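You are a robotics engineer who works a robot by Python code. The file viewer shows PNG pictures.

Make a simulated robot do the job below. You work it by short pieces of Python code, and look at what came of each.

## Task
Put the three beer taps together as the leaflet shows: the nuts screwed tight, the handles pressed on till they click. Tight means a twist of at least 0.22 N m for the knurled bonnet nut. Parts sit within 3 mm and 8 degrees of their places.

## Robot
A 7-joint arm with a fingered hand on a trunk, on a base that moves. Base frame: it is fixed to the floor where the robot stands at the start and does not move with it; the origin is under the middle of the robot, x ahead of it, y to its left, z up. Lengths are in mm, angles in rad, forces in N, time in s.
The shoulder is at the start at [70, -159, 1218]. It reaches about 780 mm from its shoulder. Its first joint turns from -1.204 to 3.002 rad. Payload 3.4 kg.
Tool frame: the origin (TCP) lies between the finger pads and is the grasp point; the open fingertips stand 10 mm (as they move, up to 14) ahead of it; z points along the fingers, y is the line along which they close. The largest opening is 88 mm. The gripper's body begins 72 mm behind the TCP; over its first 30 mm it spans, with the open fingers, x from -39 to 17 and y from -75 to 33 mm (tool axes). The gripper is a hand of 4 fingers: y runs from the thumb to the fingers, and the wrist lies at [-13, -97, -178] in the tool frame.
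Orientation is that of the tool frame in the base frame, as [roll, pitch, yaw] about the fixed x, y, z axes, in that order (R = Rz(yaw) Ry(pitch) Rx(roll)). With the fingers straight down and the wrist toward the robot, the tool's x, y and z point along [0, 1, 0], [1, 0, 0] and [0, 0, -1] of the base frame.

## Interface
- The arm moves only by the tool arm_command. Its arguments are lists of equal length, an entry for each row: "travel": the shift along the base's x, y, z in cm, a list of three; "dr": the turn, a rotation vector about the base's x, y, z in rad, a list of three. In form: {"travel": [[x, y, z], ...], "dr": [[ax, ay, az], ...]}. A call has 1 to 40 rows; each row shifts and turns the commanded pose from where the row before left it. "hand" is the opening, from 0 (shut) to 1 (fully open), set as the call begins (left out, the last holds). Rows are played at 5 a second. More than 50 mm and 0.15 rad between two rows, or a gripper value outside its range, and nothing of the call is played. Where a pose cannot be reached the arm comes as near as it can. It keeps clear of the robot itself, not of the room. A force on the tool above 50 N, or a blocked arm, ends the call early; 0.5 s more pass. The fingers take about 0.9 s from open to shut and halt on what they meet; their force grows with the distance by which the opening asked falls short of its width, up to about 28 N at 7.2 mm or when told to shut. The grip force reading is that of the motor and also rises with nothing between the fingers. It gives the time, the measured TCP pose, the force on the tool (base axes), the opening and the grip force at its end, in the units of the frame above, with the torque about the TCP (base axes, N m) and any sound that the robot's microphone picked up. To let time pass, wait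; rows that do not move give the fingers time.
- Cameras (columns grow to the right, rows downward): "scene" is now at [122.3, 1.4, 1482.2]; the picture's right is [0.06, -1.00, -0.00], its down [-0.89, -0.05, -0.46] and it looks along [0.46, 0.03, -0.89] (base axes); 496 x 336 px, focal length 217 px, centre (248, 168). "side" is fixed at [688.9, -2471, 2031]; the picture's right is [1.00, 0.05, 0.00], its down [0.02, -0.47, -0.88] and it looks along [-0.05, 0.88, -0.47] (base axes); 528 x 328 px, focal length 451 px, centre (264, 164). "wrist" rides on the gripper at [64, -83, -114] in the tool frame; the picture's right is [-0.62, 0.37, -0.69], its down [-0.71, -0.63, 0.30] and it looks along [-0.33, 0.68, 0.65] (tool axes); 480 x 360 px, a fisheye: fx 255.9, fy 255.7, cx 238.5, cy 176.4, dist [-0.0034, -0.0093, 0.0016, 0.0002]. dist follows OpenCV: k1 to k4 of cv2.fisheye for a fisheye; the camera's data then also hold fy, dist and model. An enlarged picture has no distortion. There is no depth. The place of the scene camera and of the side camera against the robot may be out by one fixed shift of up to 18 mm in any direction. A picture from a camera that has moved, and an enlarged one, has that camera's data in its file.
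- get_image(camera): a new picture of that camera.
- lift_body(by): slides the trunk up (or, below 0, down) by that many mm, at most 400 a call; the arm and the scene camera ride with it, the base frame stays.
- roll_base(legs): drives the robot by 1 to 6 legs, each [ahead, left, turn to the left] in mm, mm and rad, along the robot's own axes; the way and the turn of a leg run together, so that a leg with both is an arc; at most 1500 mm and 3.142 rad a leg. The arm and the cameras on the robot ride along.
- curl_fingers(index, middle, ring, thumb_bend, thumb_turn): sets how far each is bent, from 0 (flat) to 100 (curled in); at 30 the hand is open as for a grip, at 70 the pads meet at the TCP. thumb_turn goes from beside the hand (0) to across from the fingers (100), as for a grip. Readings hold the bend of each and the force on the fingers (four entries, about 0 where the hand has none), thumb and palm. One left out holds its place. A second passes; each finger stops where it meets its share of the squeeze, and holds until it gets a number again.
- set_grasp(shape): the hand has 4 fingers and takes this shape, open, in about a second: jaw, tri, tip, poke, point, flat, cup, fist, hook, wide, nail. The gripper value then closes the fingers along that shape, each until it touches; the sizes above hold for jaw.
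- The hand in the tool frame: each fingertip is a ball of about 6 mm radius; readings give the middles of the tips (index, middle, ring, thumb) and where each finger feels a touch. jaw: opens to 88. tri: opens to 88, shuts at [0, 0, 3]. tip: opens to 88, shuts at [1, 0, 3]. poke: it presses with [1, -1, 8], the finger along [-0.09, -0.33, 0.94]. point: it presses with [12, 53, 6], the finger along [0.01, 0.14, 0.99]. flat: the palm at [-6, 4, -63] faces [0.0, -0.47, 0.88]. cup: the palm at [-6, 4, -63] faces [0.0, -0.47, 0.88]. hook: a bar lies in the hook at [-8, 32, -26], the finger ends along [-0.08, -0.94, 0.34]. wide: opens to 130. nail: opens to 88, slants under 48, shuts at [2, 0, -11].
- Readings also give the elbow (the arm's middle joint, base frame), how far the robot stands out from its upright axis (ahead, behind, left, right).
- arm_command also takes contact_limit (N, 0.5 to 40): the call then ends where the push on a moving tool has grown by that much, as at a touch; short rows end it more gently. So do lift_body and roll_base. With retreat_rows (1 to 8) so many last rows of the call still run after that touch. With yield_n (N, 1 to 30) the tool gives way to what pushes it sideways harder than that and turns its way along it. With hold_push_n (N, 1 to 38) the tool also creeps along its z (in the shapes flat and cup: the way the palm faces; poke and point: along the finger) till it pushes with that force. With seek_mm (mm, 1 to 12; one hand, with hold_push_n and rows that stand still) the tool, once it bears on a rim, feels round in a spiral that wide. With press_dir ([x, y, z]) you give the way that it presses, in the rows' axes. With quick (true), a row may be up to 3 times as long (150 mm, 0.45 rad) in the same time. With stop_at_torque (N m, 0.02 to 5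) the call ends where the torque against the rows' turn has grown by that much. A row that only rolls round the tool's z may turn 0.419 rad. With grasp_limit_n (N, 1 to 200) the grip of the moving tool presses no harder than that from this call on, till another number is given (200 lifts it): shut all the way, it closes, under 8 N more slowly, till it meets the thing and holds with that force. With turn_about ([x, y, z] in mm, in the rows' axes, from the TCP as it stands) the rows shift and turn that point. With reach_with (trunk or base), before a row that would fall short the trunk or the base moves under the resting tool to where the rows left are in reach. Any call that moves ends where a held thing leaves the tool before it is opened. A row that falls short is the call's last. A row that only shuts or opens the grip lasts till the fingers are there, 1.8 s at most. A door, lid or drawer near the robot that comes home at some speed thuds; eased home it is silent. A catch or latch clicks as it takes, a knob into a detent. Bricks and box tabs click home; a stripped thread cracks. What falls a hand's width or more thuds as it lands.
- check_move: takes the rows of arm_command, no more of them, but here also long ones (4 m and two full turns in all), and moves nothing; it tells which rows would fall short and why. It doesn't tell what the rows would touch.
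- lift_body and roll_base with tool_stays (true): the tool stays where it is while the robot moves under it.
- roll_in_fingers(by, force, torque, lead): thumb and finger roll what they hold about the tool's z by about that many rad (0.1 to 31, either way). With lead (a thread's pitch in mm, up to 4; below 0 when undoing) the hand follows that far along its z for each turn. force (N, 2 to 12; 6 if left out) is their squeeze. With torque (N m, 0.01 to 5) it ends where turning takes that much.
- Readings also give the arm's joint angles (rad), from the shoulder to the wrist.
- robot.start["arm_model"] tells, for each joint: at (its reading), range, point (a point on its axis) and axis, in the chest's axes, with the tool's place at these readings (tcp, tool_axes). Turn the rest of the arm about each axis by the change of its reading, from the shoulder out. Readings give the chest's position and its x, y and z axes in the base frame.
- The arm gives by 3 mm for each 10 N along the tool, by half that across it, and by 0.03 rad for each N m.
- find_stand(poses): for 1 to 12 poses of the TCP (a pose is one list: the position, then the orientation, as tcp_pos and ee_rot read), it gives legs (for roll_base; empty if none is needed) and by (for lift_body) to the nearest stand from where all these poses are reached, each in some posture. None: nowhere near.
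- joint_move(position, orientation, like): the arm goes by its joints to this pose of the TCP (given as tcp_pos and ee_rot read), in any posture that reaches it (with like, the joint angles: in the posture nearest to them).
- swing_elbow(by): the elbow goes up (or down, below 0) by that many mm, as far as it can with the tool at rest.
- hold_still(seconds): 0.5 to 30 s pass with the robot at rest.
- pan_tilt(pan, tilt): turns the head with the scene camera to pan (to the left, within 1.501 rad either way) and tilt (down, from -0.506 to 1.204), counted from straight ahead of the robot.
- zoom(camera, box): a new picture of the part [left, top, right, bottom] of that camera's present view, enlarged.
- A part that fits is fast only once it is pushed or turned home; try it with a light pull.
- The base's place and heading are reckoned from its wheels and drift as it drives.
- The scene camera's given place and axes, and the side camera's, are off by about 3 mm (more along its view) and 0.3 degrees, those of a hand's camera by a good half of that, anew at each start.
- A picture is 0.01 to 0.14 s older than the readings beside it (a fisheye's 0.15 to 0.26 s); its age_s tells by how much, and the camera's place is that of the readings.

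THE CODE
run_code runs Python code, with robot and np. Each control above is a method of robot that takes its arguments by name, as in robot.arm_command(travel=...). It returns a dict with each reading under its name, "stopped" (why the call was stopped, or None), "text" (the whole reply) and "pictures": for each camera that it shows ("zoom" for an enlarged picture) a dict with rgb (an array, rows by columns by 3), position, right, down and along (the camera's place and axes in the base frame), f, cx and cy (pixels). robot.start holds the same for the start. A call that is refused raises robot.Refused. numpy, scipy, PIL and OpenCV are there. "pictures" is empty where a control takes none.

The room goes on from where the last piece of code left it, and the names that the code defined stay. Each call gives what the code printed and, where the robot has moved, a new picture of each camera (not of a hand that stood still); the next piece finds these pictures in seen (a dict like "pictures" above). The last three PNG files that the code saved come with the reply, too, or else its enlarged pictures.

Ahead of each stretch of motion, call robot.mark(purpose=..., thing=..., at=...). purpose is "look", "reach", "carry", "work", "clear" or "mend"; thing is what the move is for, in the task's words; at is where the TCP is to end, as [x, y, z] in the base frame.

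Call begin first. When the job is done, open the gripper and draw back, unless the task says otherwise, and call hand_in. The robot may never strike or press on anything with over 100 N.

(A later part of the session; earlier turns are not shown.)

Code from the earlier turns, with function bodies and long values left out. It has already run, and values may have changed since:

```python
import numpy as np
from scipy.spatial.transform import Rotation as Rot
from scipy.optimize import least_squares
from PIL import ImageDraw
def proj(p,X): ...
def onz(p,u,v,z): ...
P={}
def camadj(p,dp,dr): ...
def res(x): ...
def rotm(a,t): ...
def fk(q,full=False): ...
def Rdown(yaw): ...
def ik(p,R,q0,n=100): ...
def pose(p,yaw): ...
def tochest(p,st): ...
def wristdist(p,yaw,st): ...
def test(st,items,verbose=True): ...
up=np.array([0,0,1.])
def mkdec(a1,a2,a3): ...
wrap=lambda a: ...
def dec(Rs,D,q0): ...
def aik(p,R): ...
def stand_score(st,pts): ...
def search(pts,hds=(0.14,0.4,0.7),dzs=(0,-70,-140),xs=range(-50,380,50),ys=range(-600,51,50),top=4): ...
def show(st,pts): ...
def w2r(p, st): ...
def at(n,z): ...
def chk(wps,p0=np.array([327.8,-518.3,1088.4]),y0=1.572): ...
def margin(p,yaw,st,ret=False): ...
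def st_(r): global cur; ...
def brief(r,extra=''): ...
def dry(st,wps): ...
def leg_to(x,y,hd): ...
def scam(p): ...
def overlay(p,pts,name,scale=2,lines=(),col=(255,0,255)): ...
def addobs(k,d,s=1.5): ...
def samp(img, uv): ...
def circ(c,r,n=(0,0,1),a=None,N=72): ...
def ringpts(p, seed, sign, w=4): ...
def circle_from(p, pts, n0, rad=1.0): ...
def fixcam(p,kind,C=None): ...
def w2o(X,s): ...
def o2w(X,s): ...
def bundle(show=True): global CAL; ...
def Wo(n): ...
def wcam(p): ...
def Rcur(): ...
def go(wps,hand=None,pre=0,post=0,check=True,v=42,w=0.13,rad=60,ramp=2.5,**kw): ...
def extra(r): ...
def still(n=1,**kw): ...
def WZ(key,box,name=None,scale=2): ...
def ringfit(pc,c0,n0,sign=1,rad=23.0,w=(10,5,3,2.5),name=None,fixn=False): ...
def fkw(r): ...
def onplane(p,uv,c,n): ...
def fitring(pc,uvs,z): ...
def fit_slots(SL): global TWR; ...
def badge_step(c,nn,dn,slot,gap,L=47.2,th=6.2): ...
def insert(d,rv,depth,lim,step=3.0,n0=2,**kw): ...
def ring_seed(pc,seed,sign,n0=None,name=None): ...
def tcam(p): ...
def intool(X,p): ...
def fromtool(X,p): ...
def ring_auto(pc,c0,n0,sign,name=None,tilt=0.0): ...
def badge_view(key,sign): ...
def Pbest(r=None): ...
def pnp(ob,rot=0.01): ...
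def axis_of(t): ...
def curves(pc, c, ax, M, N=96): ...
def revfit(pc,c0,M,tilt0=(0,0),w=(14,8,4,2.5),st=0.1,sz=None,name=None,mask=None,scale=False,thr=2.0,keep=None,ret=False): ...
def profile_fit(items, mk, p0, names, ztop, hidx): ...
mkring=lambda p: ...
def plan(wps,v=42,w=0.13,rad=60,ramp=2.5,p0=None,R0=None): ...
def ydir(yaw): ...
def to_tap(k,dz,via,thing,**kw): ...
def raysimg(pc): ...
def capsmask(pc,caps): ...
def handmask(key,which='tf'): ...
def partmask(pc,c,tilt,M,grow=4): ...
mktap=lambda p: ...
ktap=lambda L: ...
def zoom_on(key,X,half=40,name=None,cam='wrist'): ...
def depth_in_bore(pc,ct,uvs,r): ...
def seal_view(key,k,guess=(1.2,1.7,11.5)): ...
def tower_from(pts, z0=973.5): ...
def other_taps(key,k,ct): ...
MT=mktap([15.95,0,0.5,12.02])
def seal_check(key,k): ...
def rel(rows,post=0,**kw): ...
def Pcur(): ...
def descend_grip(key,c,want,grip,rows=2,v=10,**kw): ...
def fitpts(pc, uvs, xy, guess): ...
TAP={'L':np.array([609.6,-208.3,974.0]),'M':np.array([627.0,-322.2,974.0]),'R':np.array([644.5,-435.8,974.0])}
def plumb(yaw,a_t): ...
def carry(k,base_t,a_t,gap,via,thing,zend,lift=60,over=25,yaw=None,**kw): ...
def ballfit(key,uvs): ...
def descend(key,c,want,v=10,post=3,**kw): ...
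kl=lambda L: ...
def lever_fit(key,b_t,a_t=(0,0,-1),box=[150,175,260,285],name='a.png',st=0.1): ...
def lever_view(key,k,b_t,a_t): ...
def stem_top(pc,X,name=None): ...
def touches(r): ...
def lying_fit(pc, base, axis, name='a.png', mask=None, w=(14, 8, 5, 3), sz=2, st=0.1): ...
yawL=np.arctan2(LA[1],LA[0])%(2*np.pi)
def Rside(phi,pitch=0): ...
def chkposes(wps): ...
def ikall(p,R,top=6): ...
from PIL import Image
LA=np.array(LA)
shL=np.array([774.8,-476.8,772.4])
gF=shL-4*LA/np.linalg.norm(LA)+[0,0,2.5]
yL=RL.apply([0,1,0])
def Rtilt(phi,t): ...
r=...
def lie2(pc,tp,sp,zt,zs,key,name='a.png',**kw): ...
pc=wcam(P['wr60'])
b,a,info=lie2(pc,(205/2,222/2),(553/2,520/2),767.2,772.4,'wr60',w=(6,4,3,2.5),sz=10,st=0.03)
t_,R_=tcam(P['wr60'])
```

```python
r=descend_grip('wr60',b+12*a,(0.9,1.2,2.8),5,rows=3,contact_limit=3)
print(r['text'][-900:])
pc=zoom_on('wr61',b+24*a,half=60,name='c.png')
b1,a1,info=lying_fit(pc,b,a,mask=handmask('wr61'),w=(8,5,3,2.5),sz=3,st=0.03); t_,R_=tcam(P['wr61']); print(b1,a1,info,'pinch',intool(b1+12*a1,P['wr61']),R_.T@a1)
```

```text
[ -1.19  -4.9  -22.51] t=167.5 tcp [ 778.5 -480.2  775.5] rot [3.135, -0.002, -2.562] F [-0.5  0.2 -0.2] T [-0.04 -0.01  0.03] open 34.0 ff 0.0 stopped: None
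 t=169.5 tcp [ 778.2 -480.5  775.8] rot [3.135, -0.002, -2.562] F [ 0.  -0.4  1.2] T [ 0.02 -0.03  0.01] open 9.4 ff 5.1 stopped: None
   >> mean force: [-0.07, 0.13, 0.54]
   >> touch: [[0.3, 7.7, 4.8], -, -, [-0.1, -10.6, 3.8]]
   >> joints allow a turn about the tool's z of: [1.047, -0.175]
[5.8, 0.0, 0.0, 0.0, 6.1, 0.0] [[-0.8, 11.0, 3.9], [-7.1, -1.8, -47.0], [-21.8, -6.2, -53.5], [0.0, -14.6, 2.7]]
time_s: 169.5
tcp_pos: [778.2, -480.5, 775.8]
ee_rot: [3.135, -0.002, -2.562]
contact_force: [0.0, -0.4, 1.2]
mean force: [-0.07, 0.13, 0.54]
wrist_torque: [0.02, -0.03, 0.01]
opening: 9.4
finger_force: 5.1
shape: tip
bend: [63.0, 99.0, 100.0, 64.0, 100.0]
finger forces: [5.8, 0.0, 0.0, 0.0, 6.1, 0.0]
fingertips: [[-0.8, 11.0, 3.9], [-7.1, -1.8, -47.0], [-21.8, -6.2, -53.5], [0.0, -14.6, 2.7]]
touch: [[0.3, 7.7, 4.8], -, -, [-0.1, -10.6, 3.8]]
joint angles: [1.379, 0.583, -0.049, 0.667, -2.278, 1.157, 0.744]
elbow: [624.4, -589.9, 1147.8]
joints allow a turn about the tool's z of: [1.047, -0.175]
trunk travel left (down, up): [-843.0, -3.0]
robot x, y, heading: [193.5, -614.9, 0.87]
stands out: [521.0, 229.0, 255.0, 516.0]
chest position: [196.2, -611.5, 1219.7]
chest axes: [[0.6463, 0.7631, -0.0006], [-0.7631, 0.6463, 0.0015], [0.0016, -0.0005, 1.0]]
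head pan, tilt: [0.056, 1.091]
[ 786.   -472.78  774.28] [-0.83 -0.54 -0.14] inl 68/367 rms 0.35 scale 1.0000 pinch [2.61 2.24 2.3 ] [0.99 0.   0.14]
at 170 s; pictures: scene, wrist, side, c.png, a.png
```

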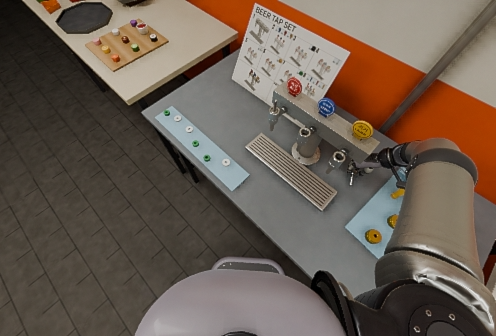

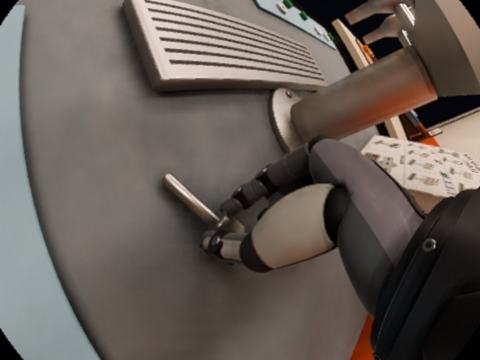

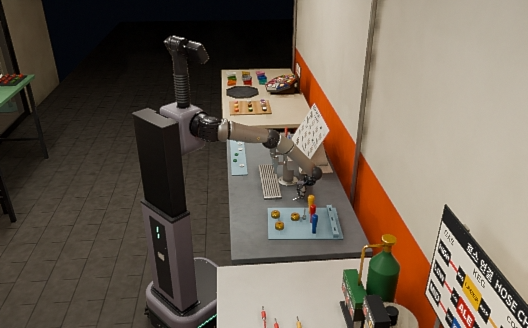

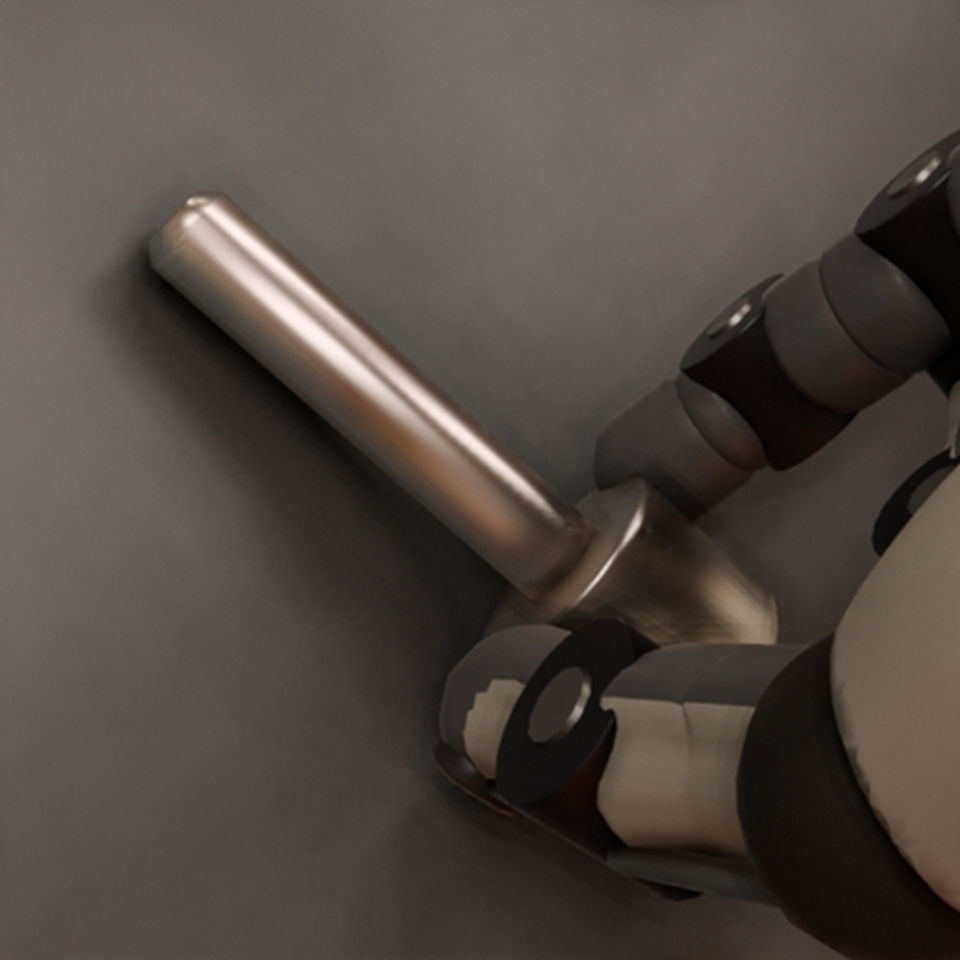

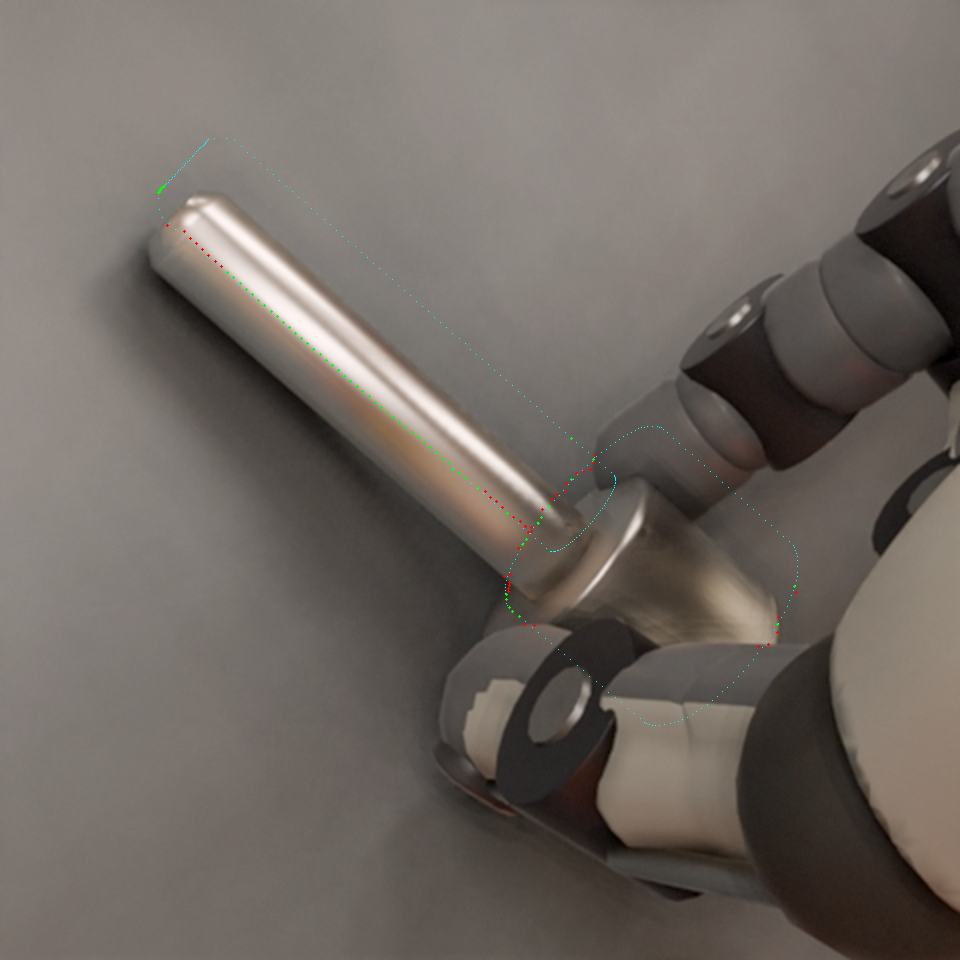

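```python
ML={'hulls': [[(9, 0.0), (9.5, 0.5), (9.5, 15.5), (9.1, 16.0)], [(3.6, 16.0), (3.6, 56.0), (2.5, 57.2)]], 'rings': [(9.3, 15.8, 'near'), (2.5, 57.2, 'all')]}
pc=wcam(P['wr61'])
b1,a1,info=lie2(pc,(178/2,225/2),(558/2,560/2),765.8,771.7,'wr61',w=(5,4,3,2.5),sz=5,st=0.03); t_,R_=tcam(P['wr61']); print(b1,a1,info,'pinch',intool(b1+12*a1,P['wr61']),R_.T@a1)
pc=wcam(P['wr60'])
b0,a0,info=lie2(pc,(205/2,222/2),(553/2,520/2),765.8,771.7,'wr60',name='b.png',w=(5,4,3,2.5),sz=5,st=0.03); print(b0,a0,info)
```

```text
len 39.71540778899884 [ 742.31 -505.87  765.8 ] [ 775.63 -485.08  771.7 ]
[ 789.38 -476.64  773.89] [-0.85 -0.5  -0.18] inl 94/368 rms 0.27 scale 1.0000 pinch [ 1.82 -2.39  3.07] [0.98 0.04 0.18]
len 40.36905698813054 [ 739.57 -503.05  765.8 ] [ 773.49 -481.98  771.7 ]
[ 786.74 -471.79  771.54] [-0.84 -0.51 -0.19] inl 136/346 rms 0.36 scale 1.0000
at 170 s; pictures: a.png, b.png
```

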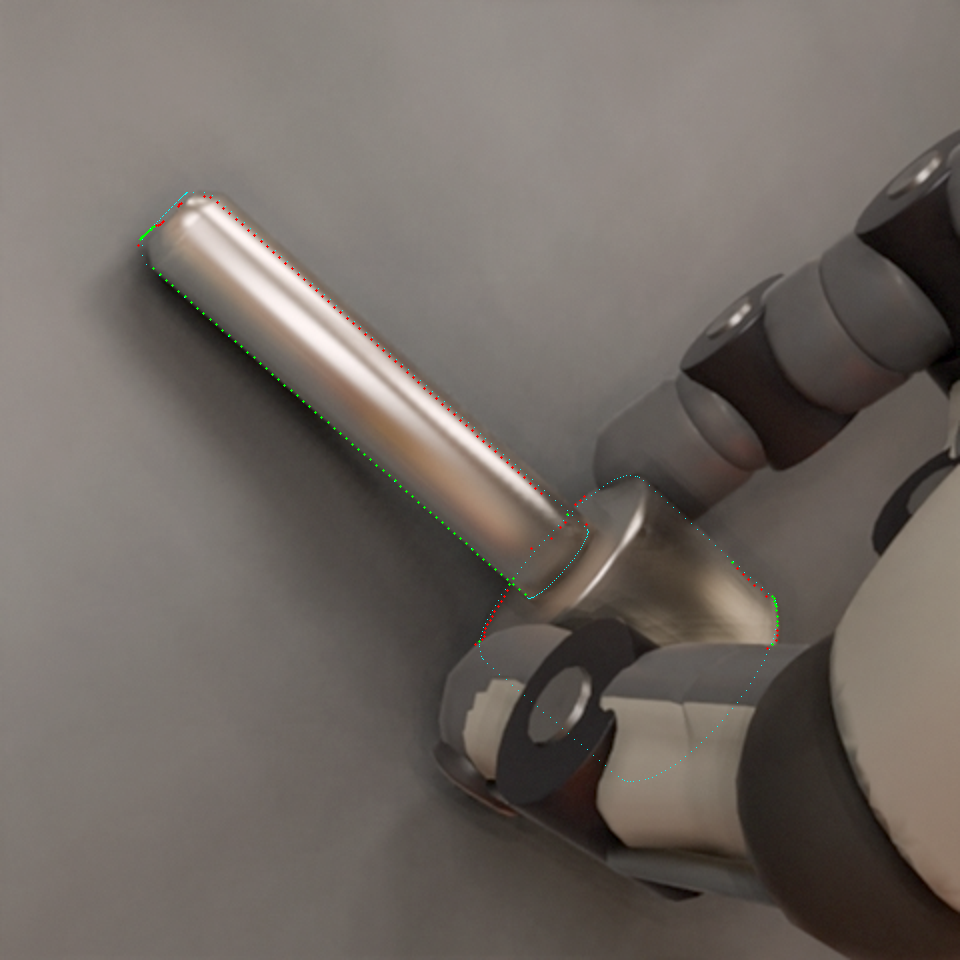

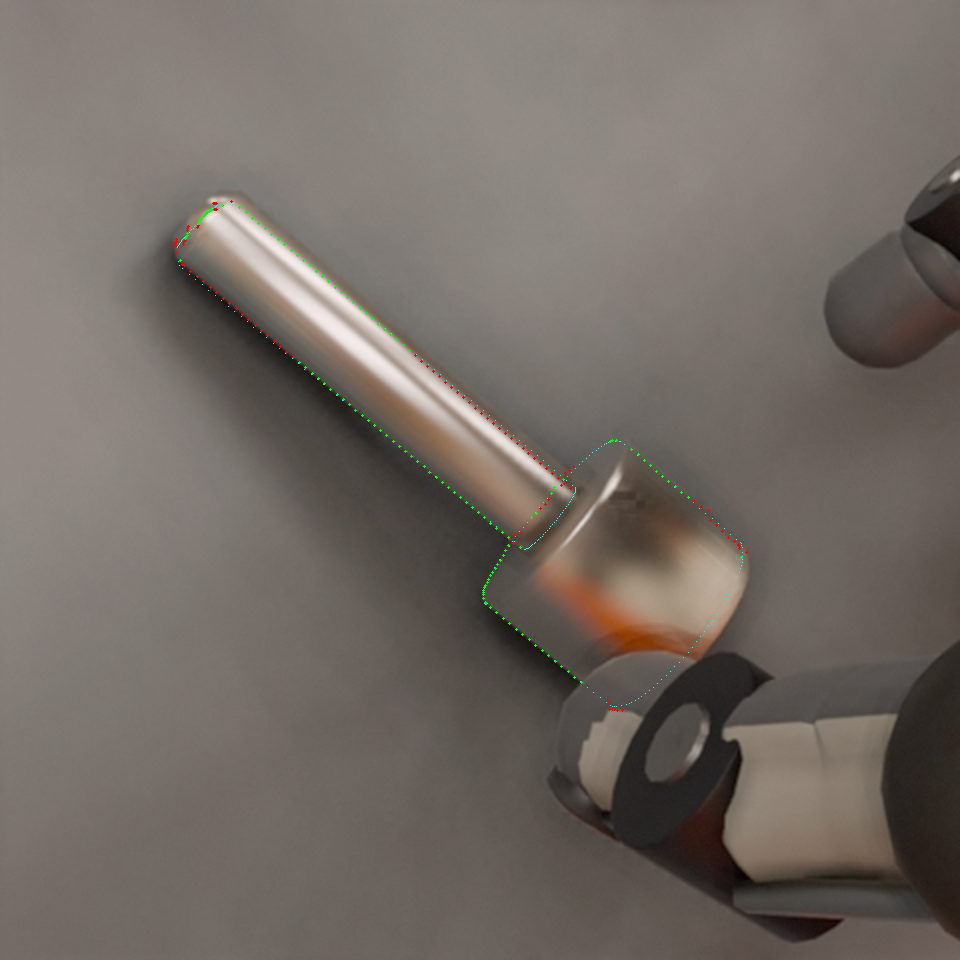

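```python
ML={'hulls': [[(9, 0.0), (9.5, 0.5), (9.5, 15.5), (9.1, 16.0)], [(3.9, 16.0), (3.9, 56.4), (2.7, 57.6)]], 'rings': [(9.3, 15.8, 'near'), (2.7, 57.6, 'all')]}
pc=wcam(P['wr61']); b1,a1,info=lying_fit(pc,b1,np.array([-0.85,-0.51,-0.14]),mask=handmask('wr61'),w=(4,3,2.5),sz=2,st=0.02)
t_,R_=tcam(P['wr61']); bt=intool(b1,P['wr61']); at=R_.T@a1; print(bt,at,info)
robot.mark(purpose='carry',thing='lever',at=(TAP['R']+[0,0,7]).round().tolist())
r=rel([[0,0,3],[0,0,5],[0,0,4]],post=4); print(r['finger forces'],r['fingertips'])
pc=zoom_on('wr62',Pcur()+12*a1,half=60,name='c.png'); t_,R_=tcam(P['wr62'])
b2,a2,info=lying_fit(pc,fromtool(bt,P['wr62']),R_@at,mask=handmask('wr62'),w=(6,4,3,2.5),sz=2,st=0.05); print(intool(b2,P['wr62']),R_.T@a2,info)
```

```text
[-10.55  -1.91   1.93] [0.99 0.03 0.15] inl 139/368 rms 0.31 scale 1.0000
 t=171.0 tcp [ 778.2 -481.9  787.2] rot [3.135, -0.002, -2.562] F [ 0.5  0.  -0.9] T [ 0.    0.03 -0.01] open 8.9 ff 4.9 stopped: None
   >> mean force: [0.08, -0.42, -0.54]
   >> touch: [[-0.7, 8.2, 4.3], -, -, [0.4, -11.0, 3.5]]
   >> joints allow a turn about the tool's z of: [1.047, -0.175]
[5.5, 0.1, 0.0, 0.0, 5.7, 0.0] [[-0.4, 12.0, 3.5], [-7.1, -1.8, -47.0], [-21.3, -3.2, -53.6], [0.0, -14.6, 2.7]]
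[-11.29  -0.88   3.55] [0.99 0.02 0.15] inl 165/365 rms 0.29 scale 1.0000
at 171 s; pictures: scene, wrist, side, c.png, a.png
```

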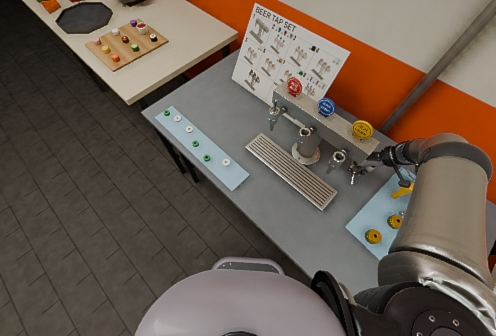

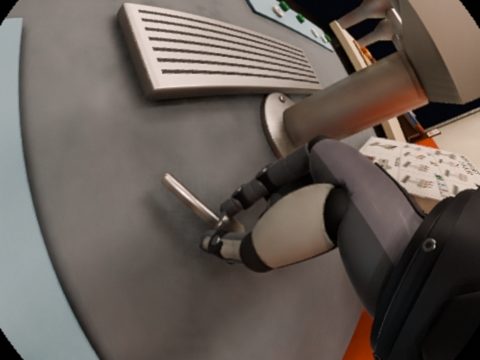

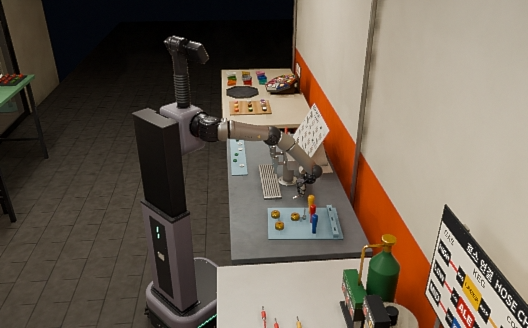

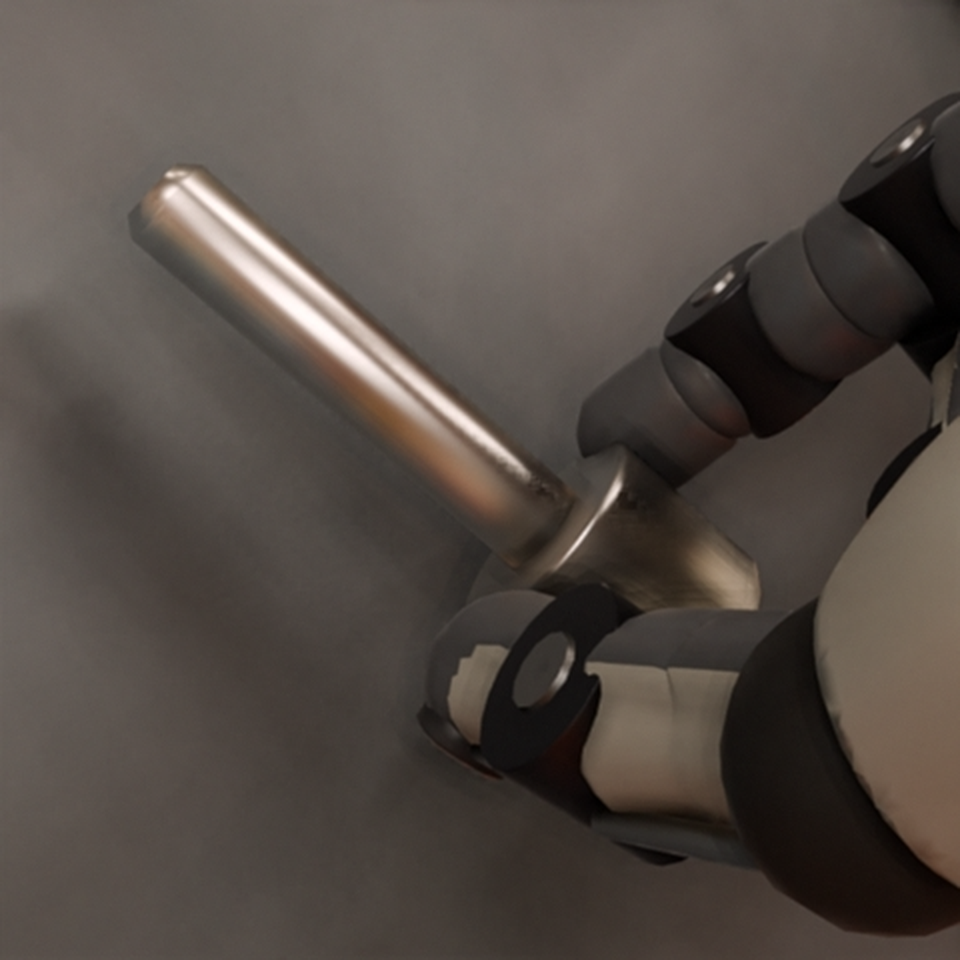

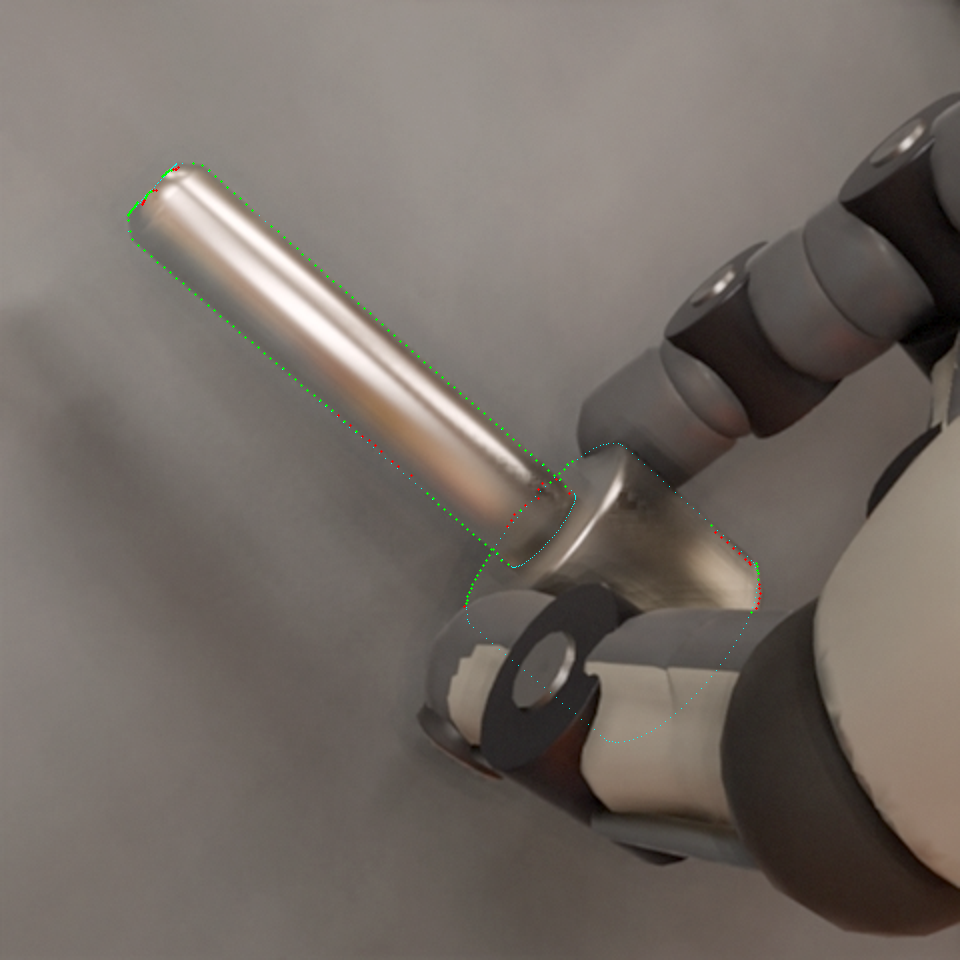

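```python
def alignR(R,a_t):
    a=R.apply(a_t); a=a/np.linalg.norm(a); ax=np.cross(a,up); s=np.linalg.norm(ax)
    return Rot.from_rotvec(ax/(s+1e-12)*np.arctan2(s,a@up))*R
bt=np.array([-11.0,-1.2,2.9]); at=np.array([0.988,0.025,0.15]); at/=np.linalg.norm(at)
Rg=alignR(Rside(1.5),at); h=TAP['R']+[0,0,10]-Rg.apply(bt); print(h)
wps=[(gF-50*yL+[0,0,48],yawL),((775,-570,900),3.2),((720,-560,980),Rtilt(2.3,0.45)),((660,-490,1025),Rtilt(1.8,1.2)),(h+[0,0,22],Rg),(h,Rg)]
r=go(wps,post=3,rad=50,v=38)
print(r['joint angles'],r['elbow'],r['finger forces'])
pc=zoom_on('wr63',Pcur()+[0,0,5],half=70,name='c.png'); t_,R_=tcam(P['wr63'])
```

```text
[ 645.11 -440.37  994.47]
rows 31 t=178.0 tcp [ 644.8 -439.6  994.1] rot [0.167, -1.42, -1.805] F [-0.6 -0.9  0.9] T [ 0.   -0.01  0.  ] open 10.9 ff 4.8 stopped: None
   >> mean force: [-0.05, 0.02, -0.47]
   >> touch: [[-0.2, 8.6, 5.0], -, -, [1.0, -10.9, 4.5]]
   >> joints allow a turn about the tool's z of: [1.571, -1.745]
[2.594, 1.941, -0.358, 2.145, -1.449, 0.984, 0.798] [537.4, -853.1, 1112.3] [5.6, 0.1, 0.0, 0.0, 5.6, 0.0]
at 178 s; pictures: scene, wrist, side, c.png
```

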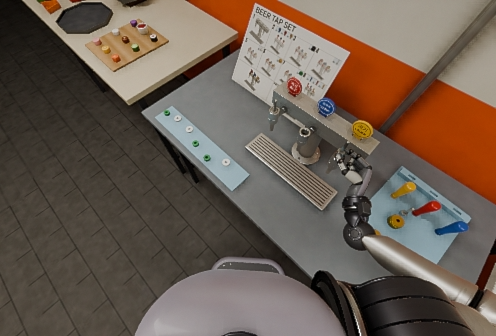

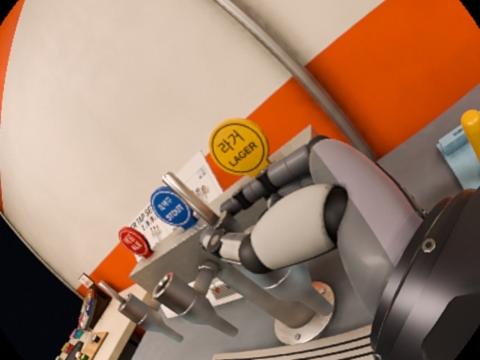

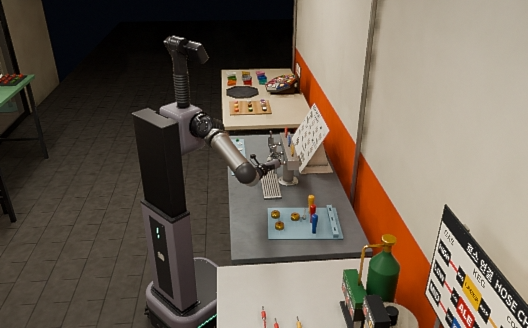

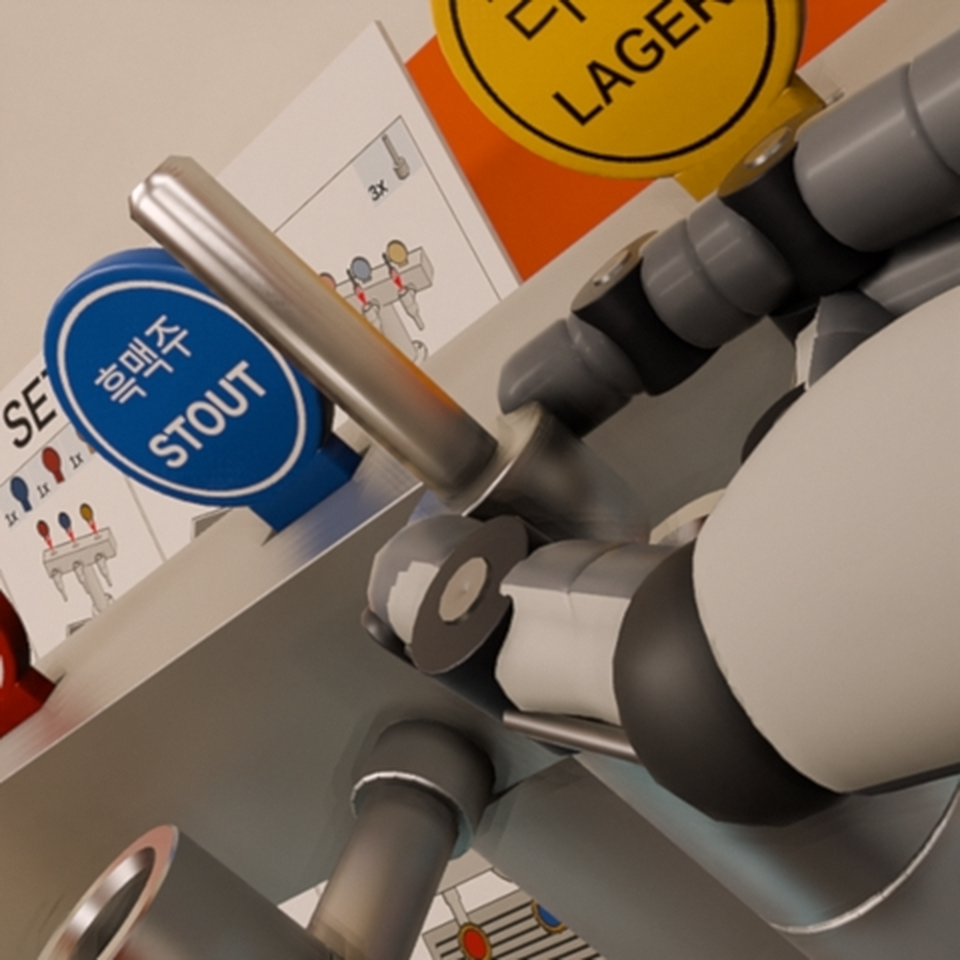

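```python
b3,a3,info=lying_fit(pc,fromtool(bt,P['wr63']),R_@at+[1e-4,0,0],mask=handmask('wr63'),w=(6,4,3,2.5),sz=2,st=0.05); print(b3,a3,intool(b3,P['wr63']),R_.T@a3,info)
ps=zoom_on('sc63',TAP['R']+[0,0,15],half=25,name='b.png',cam='scene')
pw=zoom_on('wr63b',TAP['R']+[0,0,-25],half=50,name='c.png')
```

```text
[ 642.95 -435.74  982.84] [0.04 0.03 1.  ] [-11.03  -1.93   2.29] [0.98 0.06 0.18] inl 144/341 rms 0.33 scale 1.0000
at 178 s; pictures: a.png, b.png, c.png
```

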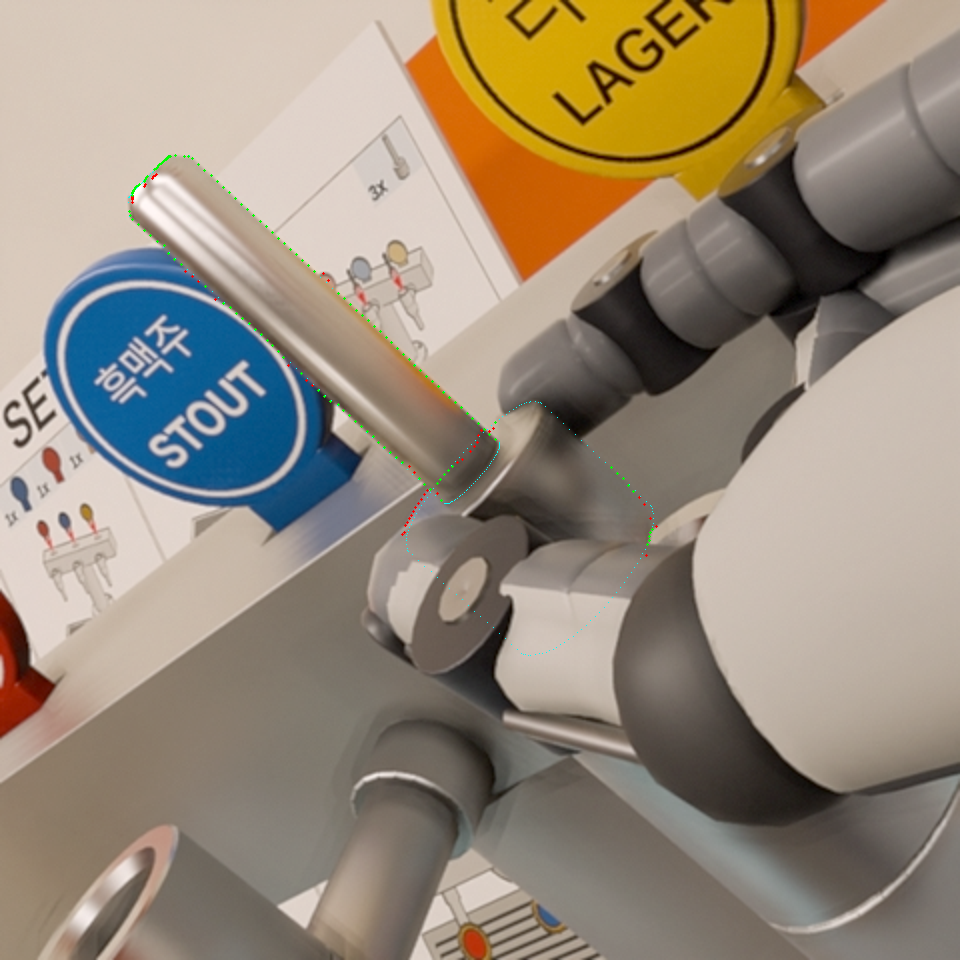

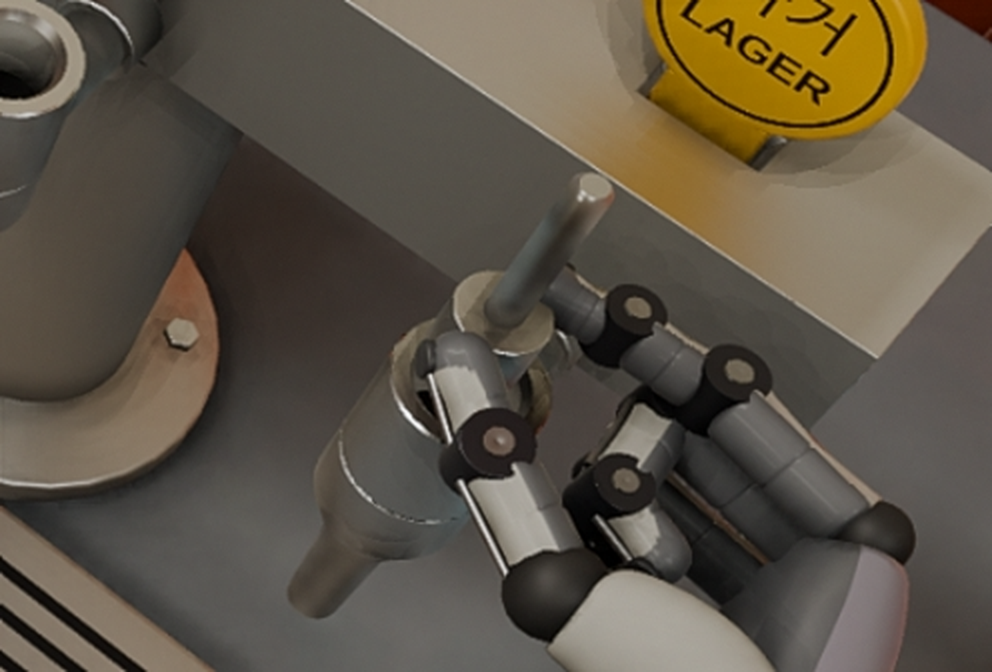

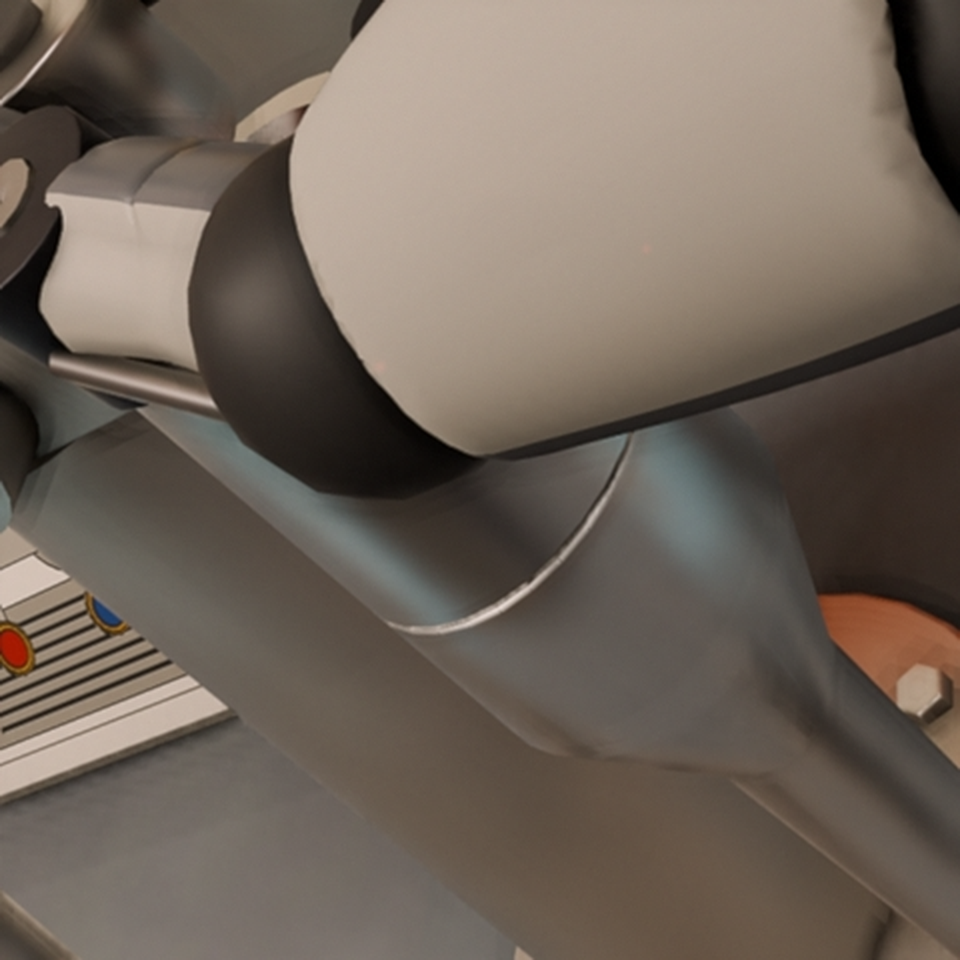

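```python
def polymask(pc,polys):
    H,Wd=pc['rgb'].shape[:2]; im=Image.new('L',(Wd,H),0); d=ImageDraw.Draw(im)
    for p in polys: d.polygon([(u/2,v/2) for u,v in p],fill=1)
    return np.array(im)>0
def multifit(views,c0,M,tilt0=(0,0),st=0.1,sz=50,keep=None,w=((8,5,3),(3,2.5)),names=None):
    # views: [(pc,mask,weight)]; one pose for all
    x=np.r_[c0,tilt0]
    for ww in w:
        D=[]
        for j,(pc,mk_,wt) in enumerate(views):
            _,(L,tq,nn)=revfit(pc,x[:3],M,tilt0=x[3:5],st=min(st,0.02),sz=2,mask=mk_,keep=keep,w=ww,ret=True,name=names[j] if names else None); D.append((pc,L,tq,nn,wt))
        def f(x):
            R=Rot.from_rotvec([x[3],x[4],0])
            return np.r_[np.concatenate([((proj(pc,x[:3]+R.apply(L))-tq)*nn).sum(1)/0.35*wt for pc,L,tq,nn,wt in D]),(x[3:5]-tilt0)/st*3,(x[2]-c0[2])/sz*3]
        s=least_squares(f,x,loss='soft_l1',x_scale=[1,1,1,.01,.01]); x=s.x
    return x[:3],x[3:5],'n %s rms %.2f'%([len(d[1]) for d in D],s.fun.std()*.35)
thumbS=[(415,335),(450,326),(490,345),(508,385),(540,430),(570,520),(500,570),(436,480),(436,430)]
idxS=[(545,290),(570,255),(680,290),(640,380),(556,335)]
mS=polymask(ps,[thumbS,idxS])
cl,tl,info=revfit(ps,b3,ML,tilt0=(-a3[1],a3[0]),st=0.05,sz=1,mask=mS,keep=kl,w=(14,8,5,3),name='a.png'); print('lever scene',cl,axis_of(tl),info)
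mS2=mS|partmask(ps,cl,tl,ML)
ct,t2,info=revfit(ps,TAP['R']+cl-b3,MT,st=0.004,sz=0.5,mask=mS2,keep=ktap,name='b.png',w=(10,6,4,3)); print('tap scene',ct,info,ct-cl)
mW=handmask('wr63b')|polymask(pw,[[(0,120),(230,135),(290,140),(335,60),(960,0),(960,335),(480,470),(400,505),(300,495),(215,425),(0,380)]])
mW=polymask(pw,[[(0,0),(230,0),(230,137),(290,140),(335,60),(335,0),(960,0),(960,340),(480,470),(400,505),(300,495),(215,425),(0,390)]])
cw,t2,info=revfit(pw,TAP['R'],MT,st=0.004,sz=1,mask=mW,keep=ktap,name='c.png',w=(10,6,4,3)); print('tap wrist',cw,info,cw-b3)
```

```text
lever scene [ 641.03 -432.05  983.29] [0.04 0.01 1.  ] inl 148/384 rms 0.34 scale 1.0000
tap scene [ 641.47 -430.96  974.47] inl 26/206 rms 0.43 scale 1.0000 [ 0.45  1.09 -8.82]
tap wrist [ 643.91 -438.38  974.  ] inl 31/249 rms 0.17 scale 1.0000 [ 0.96 -2.65 -8.84]
at 178 s; pictures: a.png, b.png, c.png
```

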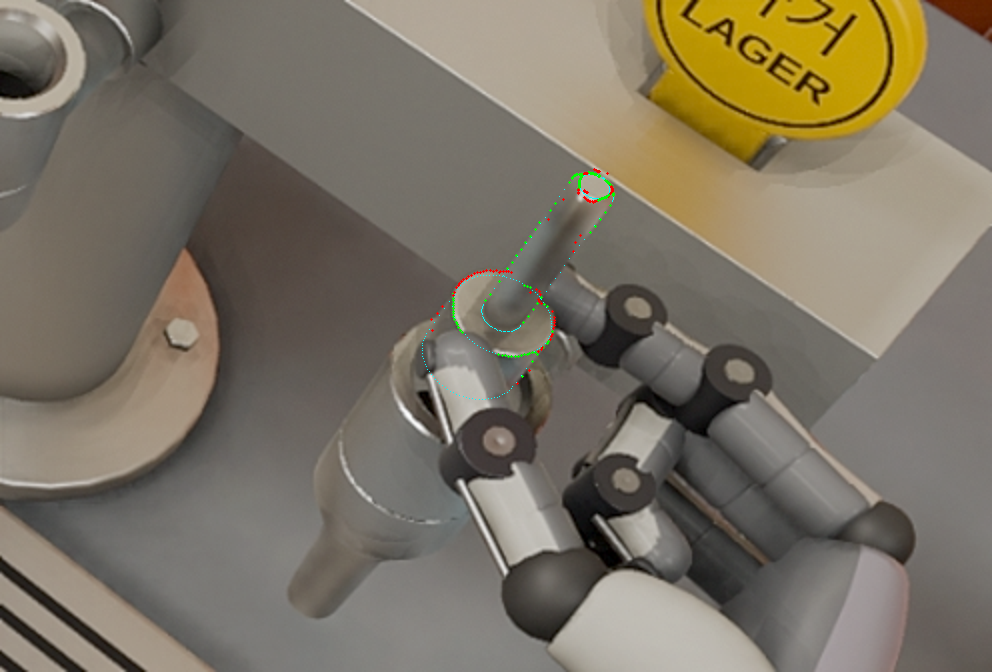

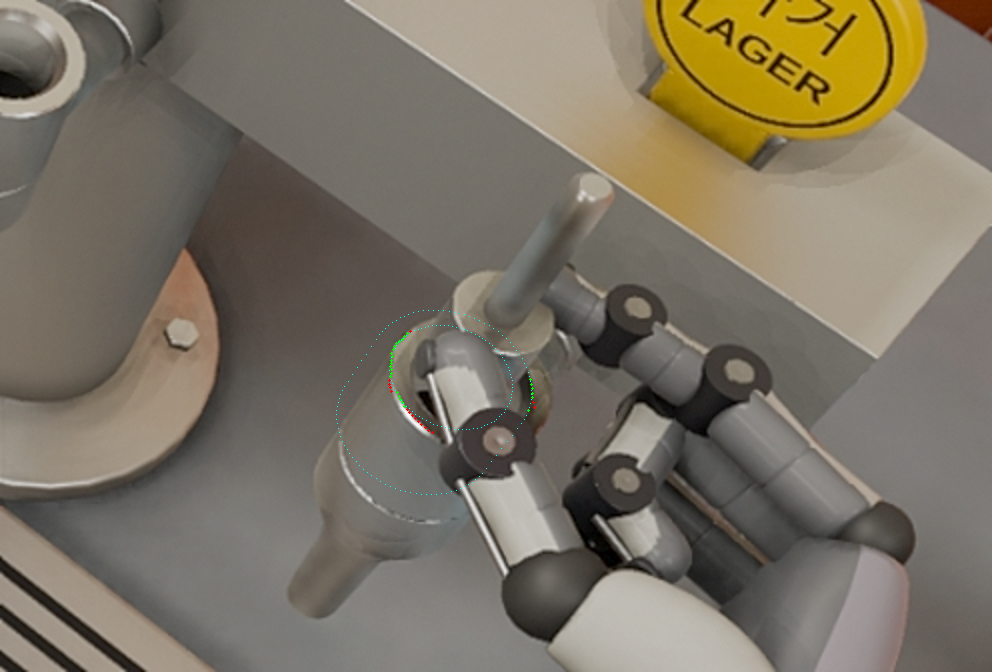

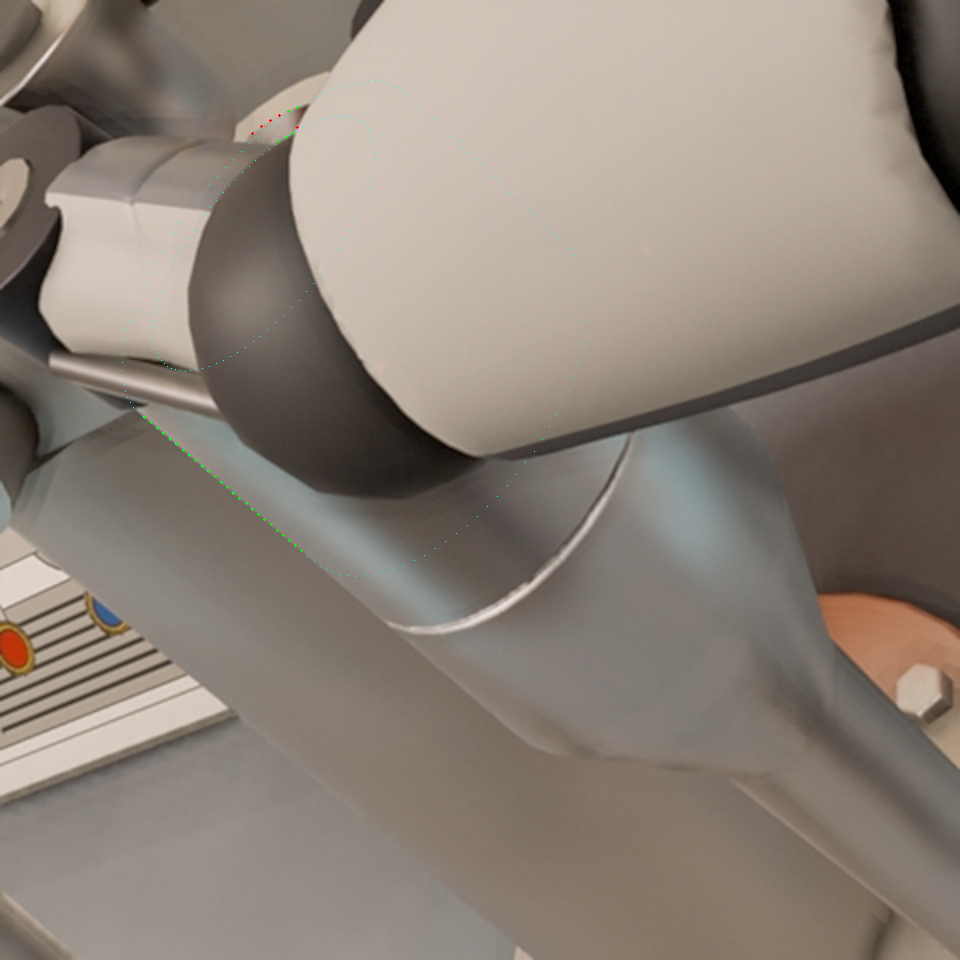

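```python
pM=zoom_on('wr63M',TAP['M']+[0,0,-8],half=32)
cM,_,info=revfit(pM,TAP['M'],MT,st=0.003,sz=2,keep=ktap,w=(16,10,5,3),name='a.png'); print(cM,info)
psM=zoom_on('sc63M',TAP['M'],half=25,cam='scene')
cMs,_,info=revfit(psM,TAP['M']+[-1,3,0],MT,st=0.003,sz=0.5,keep=ktap,w=(12,8,5,3),name='b.png'); print(cMs,info)
ct,t2,info=revfit(ps,onz(ps,471/2,385/2,974),MT,st=0.004,sz=0.5,mask=mS2,keep=ktap,name='c.png',w=(4,3,2.5)); print('tap scene',ct,info,ct-cl, ct-cMs)
```

```text
[ 628.13 -322.18  974.87] inl 182/250 rms 0.17 scale 1.0000
[ 627.19 -320.07  973.83] inl 138/206 rms 0.30 scale 1.0000
tap scene [ 644.56 -433.88  973.96] inl 39/206 rms 0.36 scale 1.0000 [ 3.53 -1.83 -9.33] [  17.36 -113.81    0.13]
at 178 s; pictures: a.png, b.png, c.png
```

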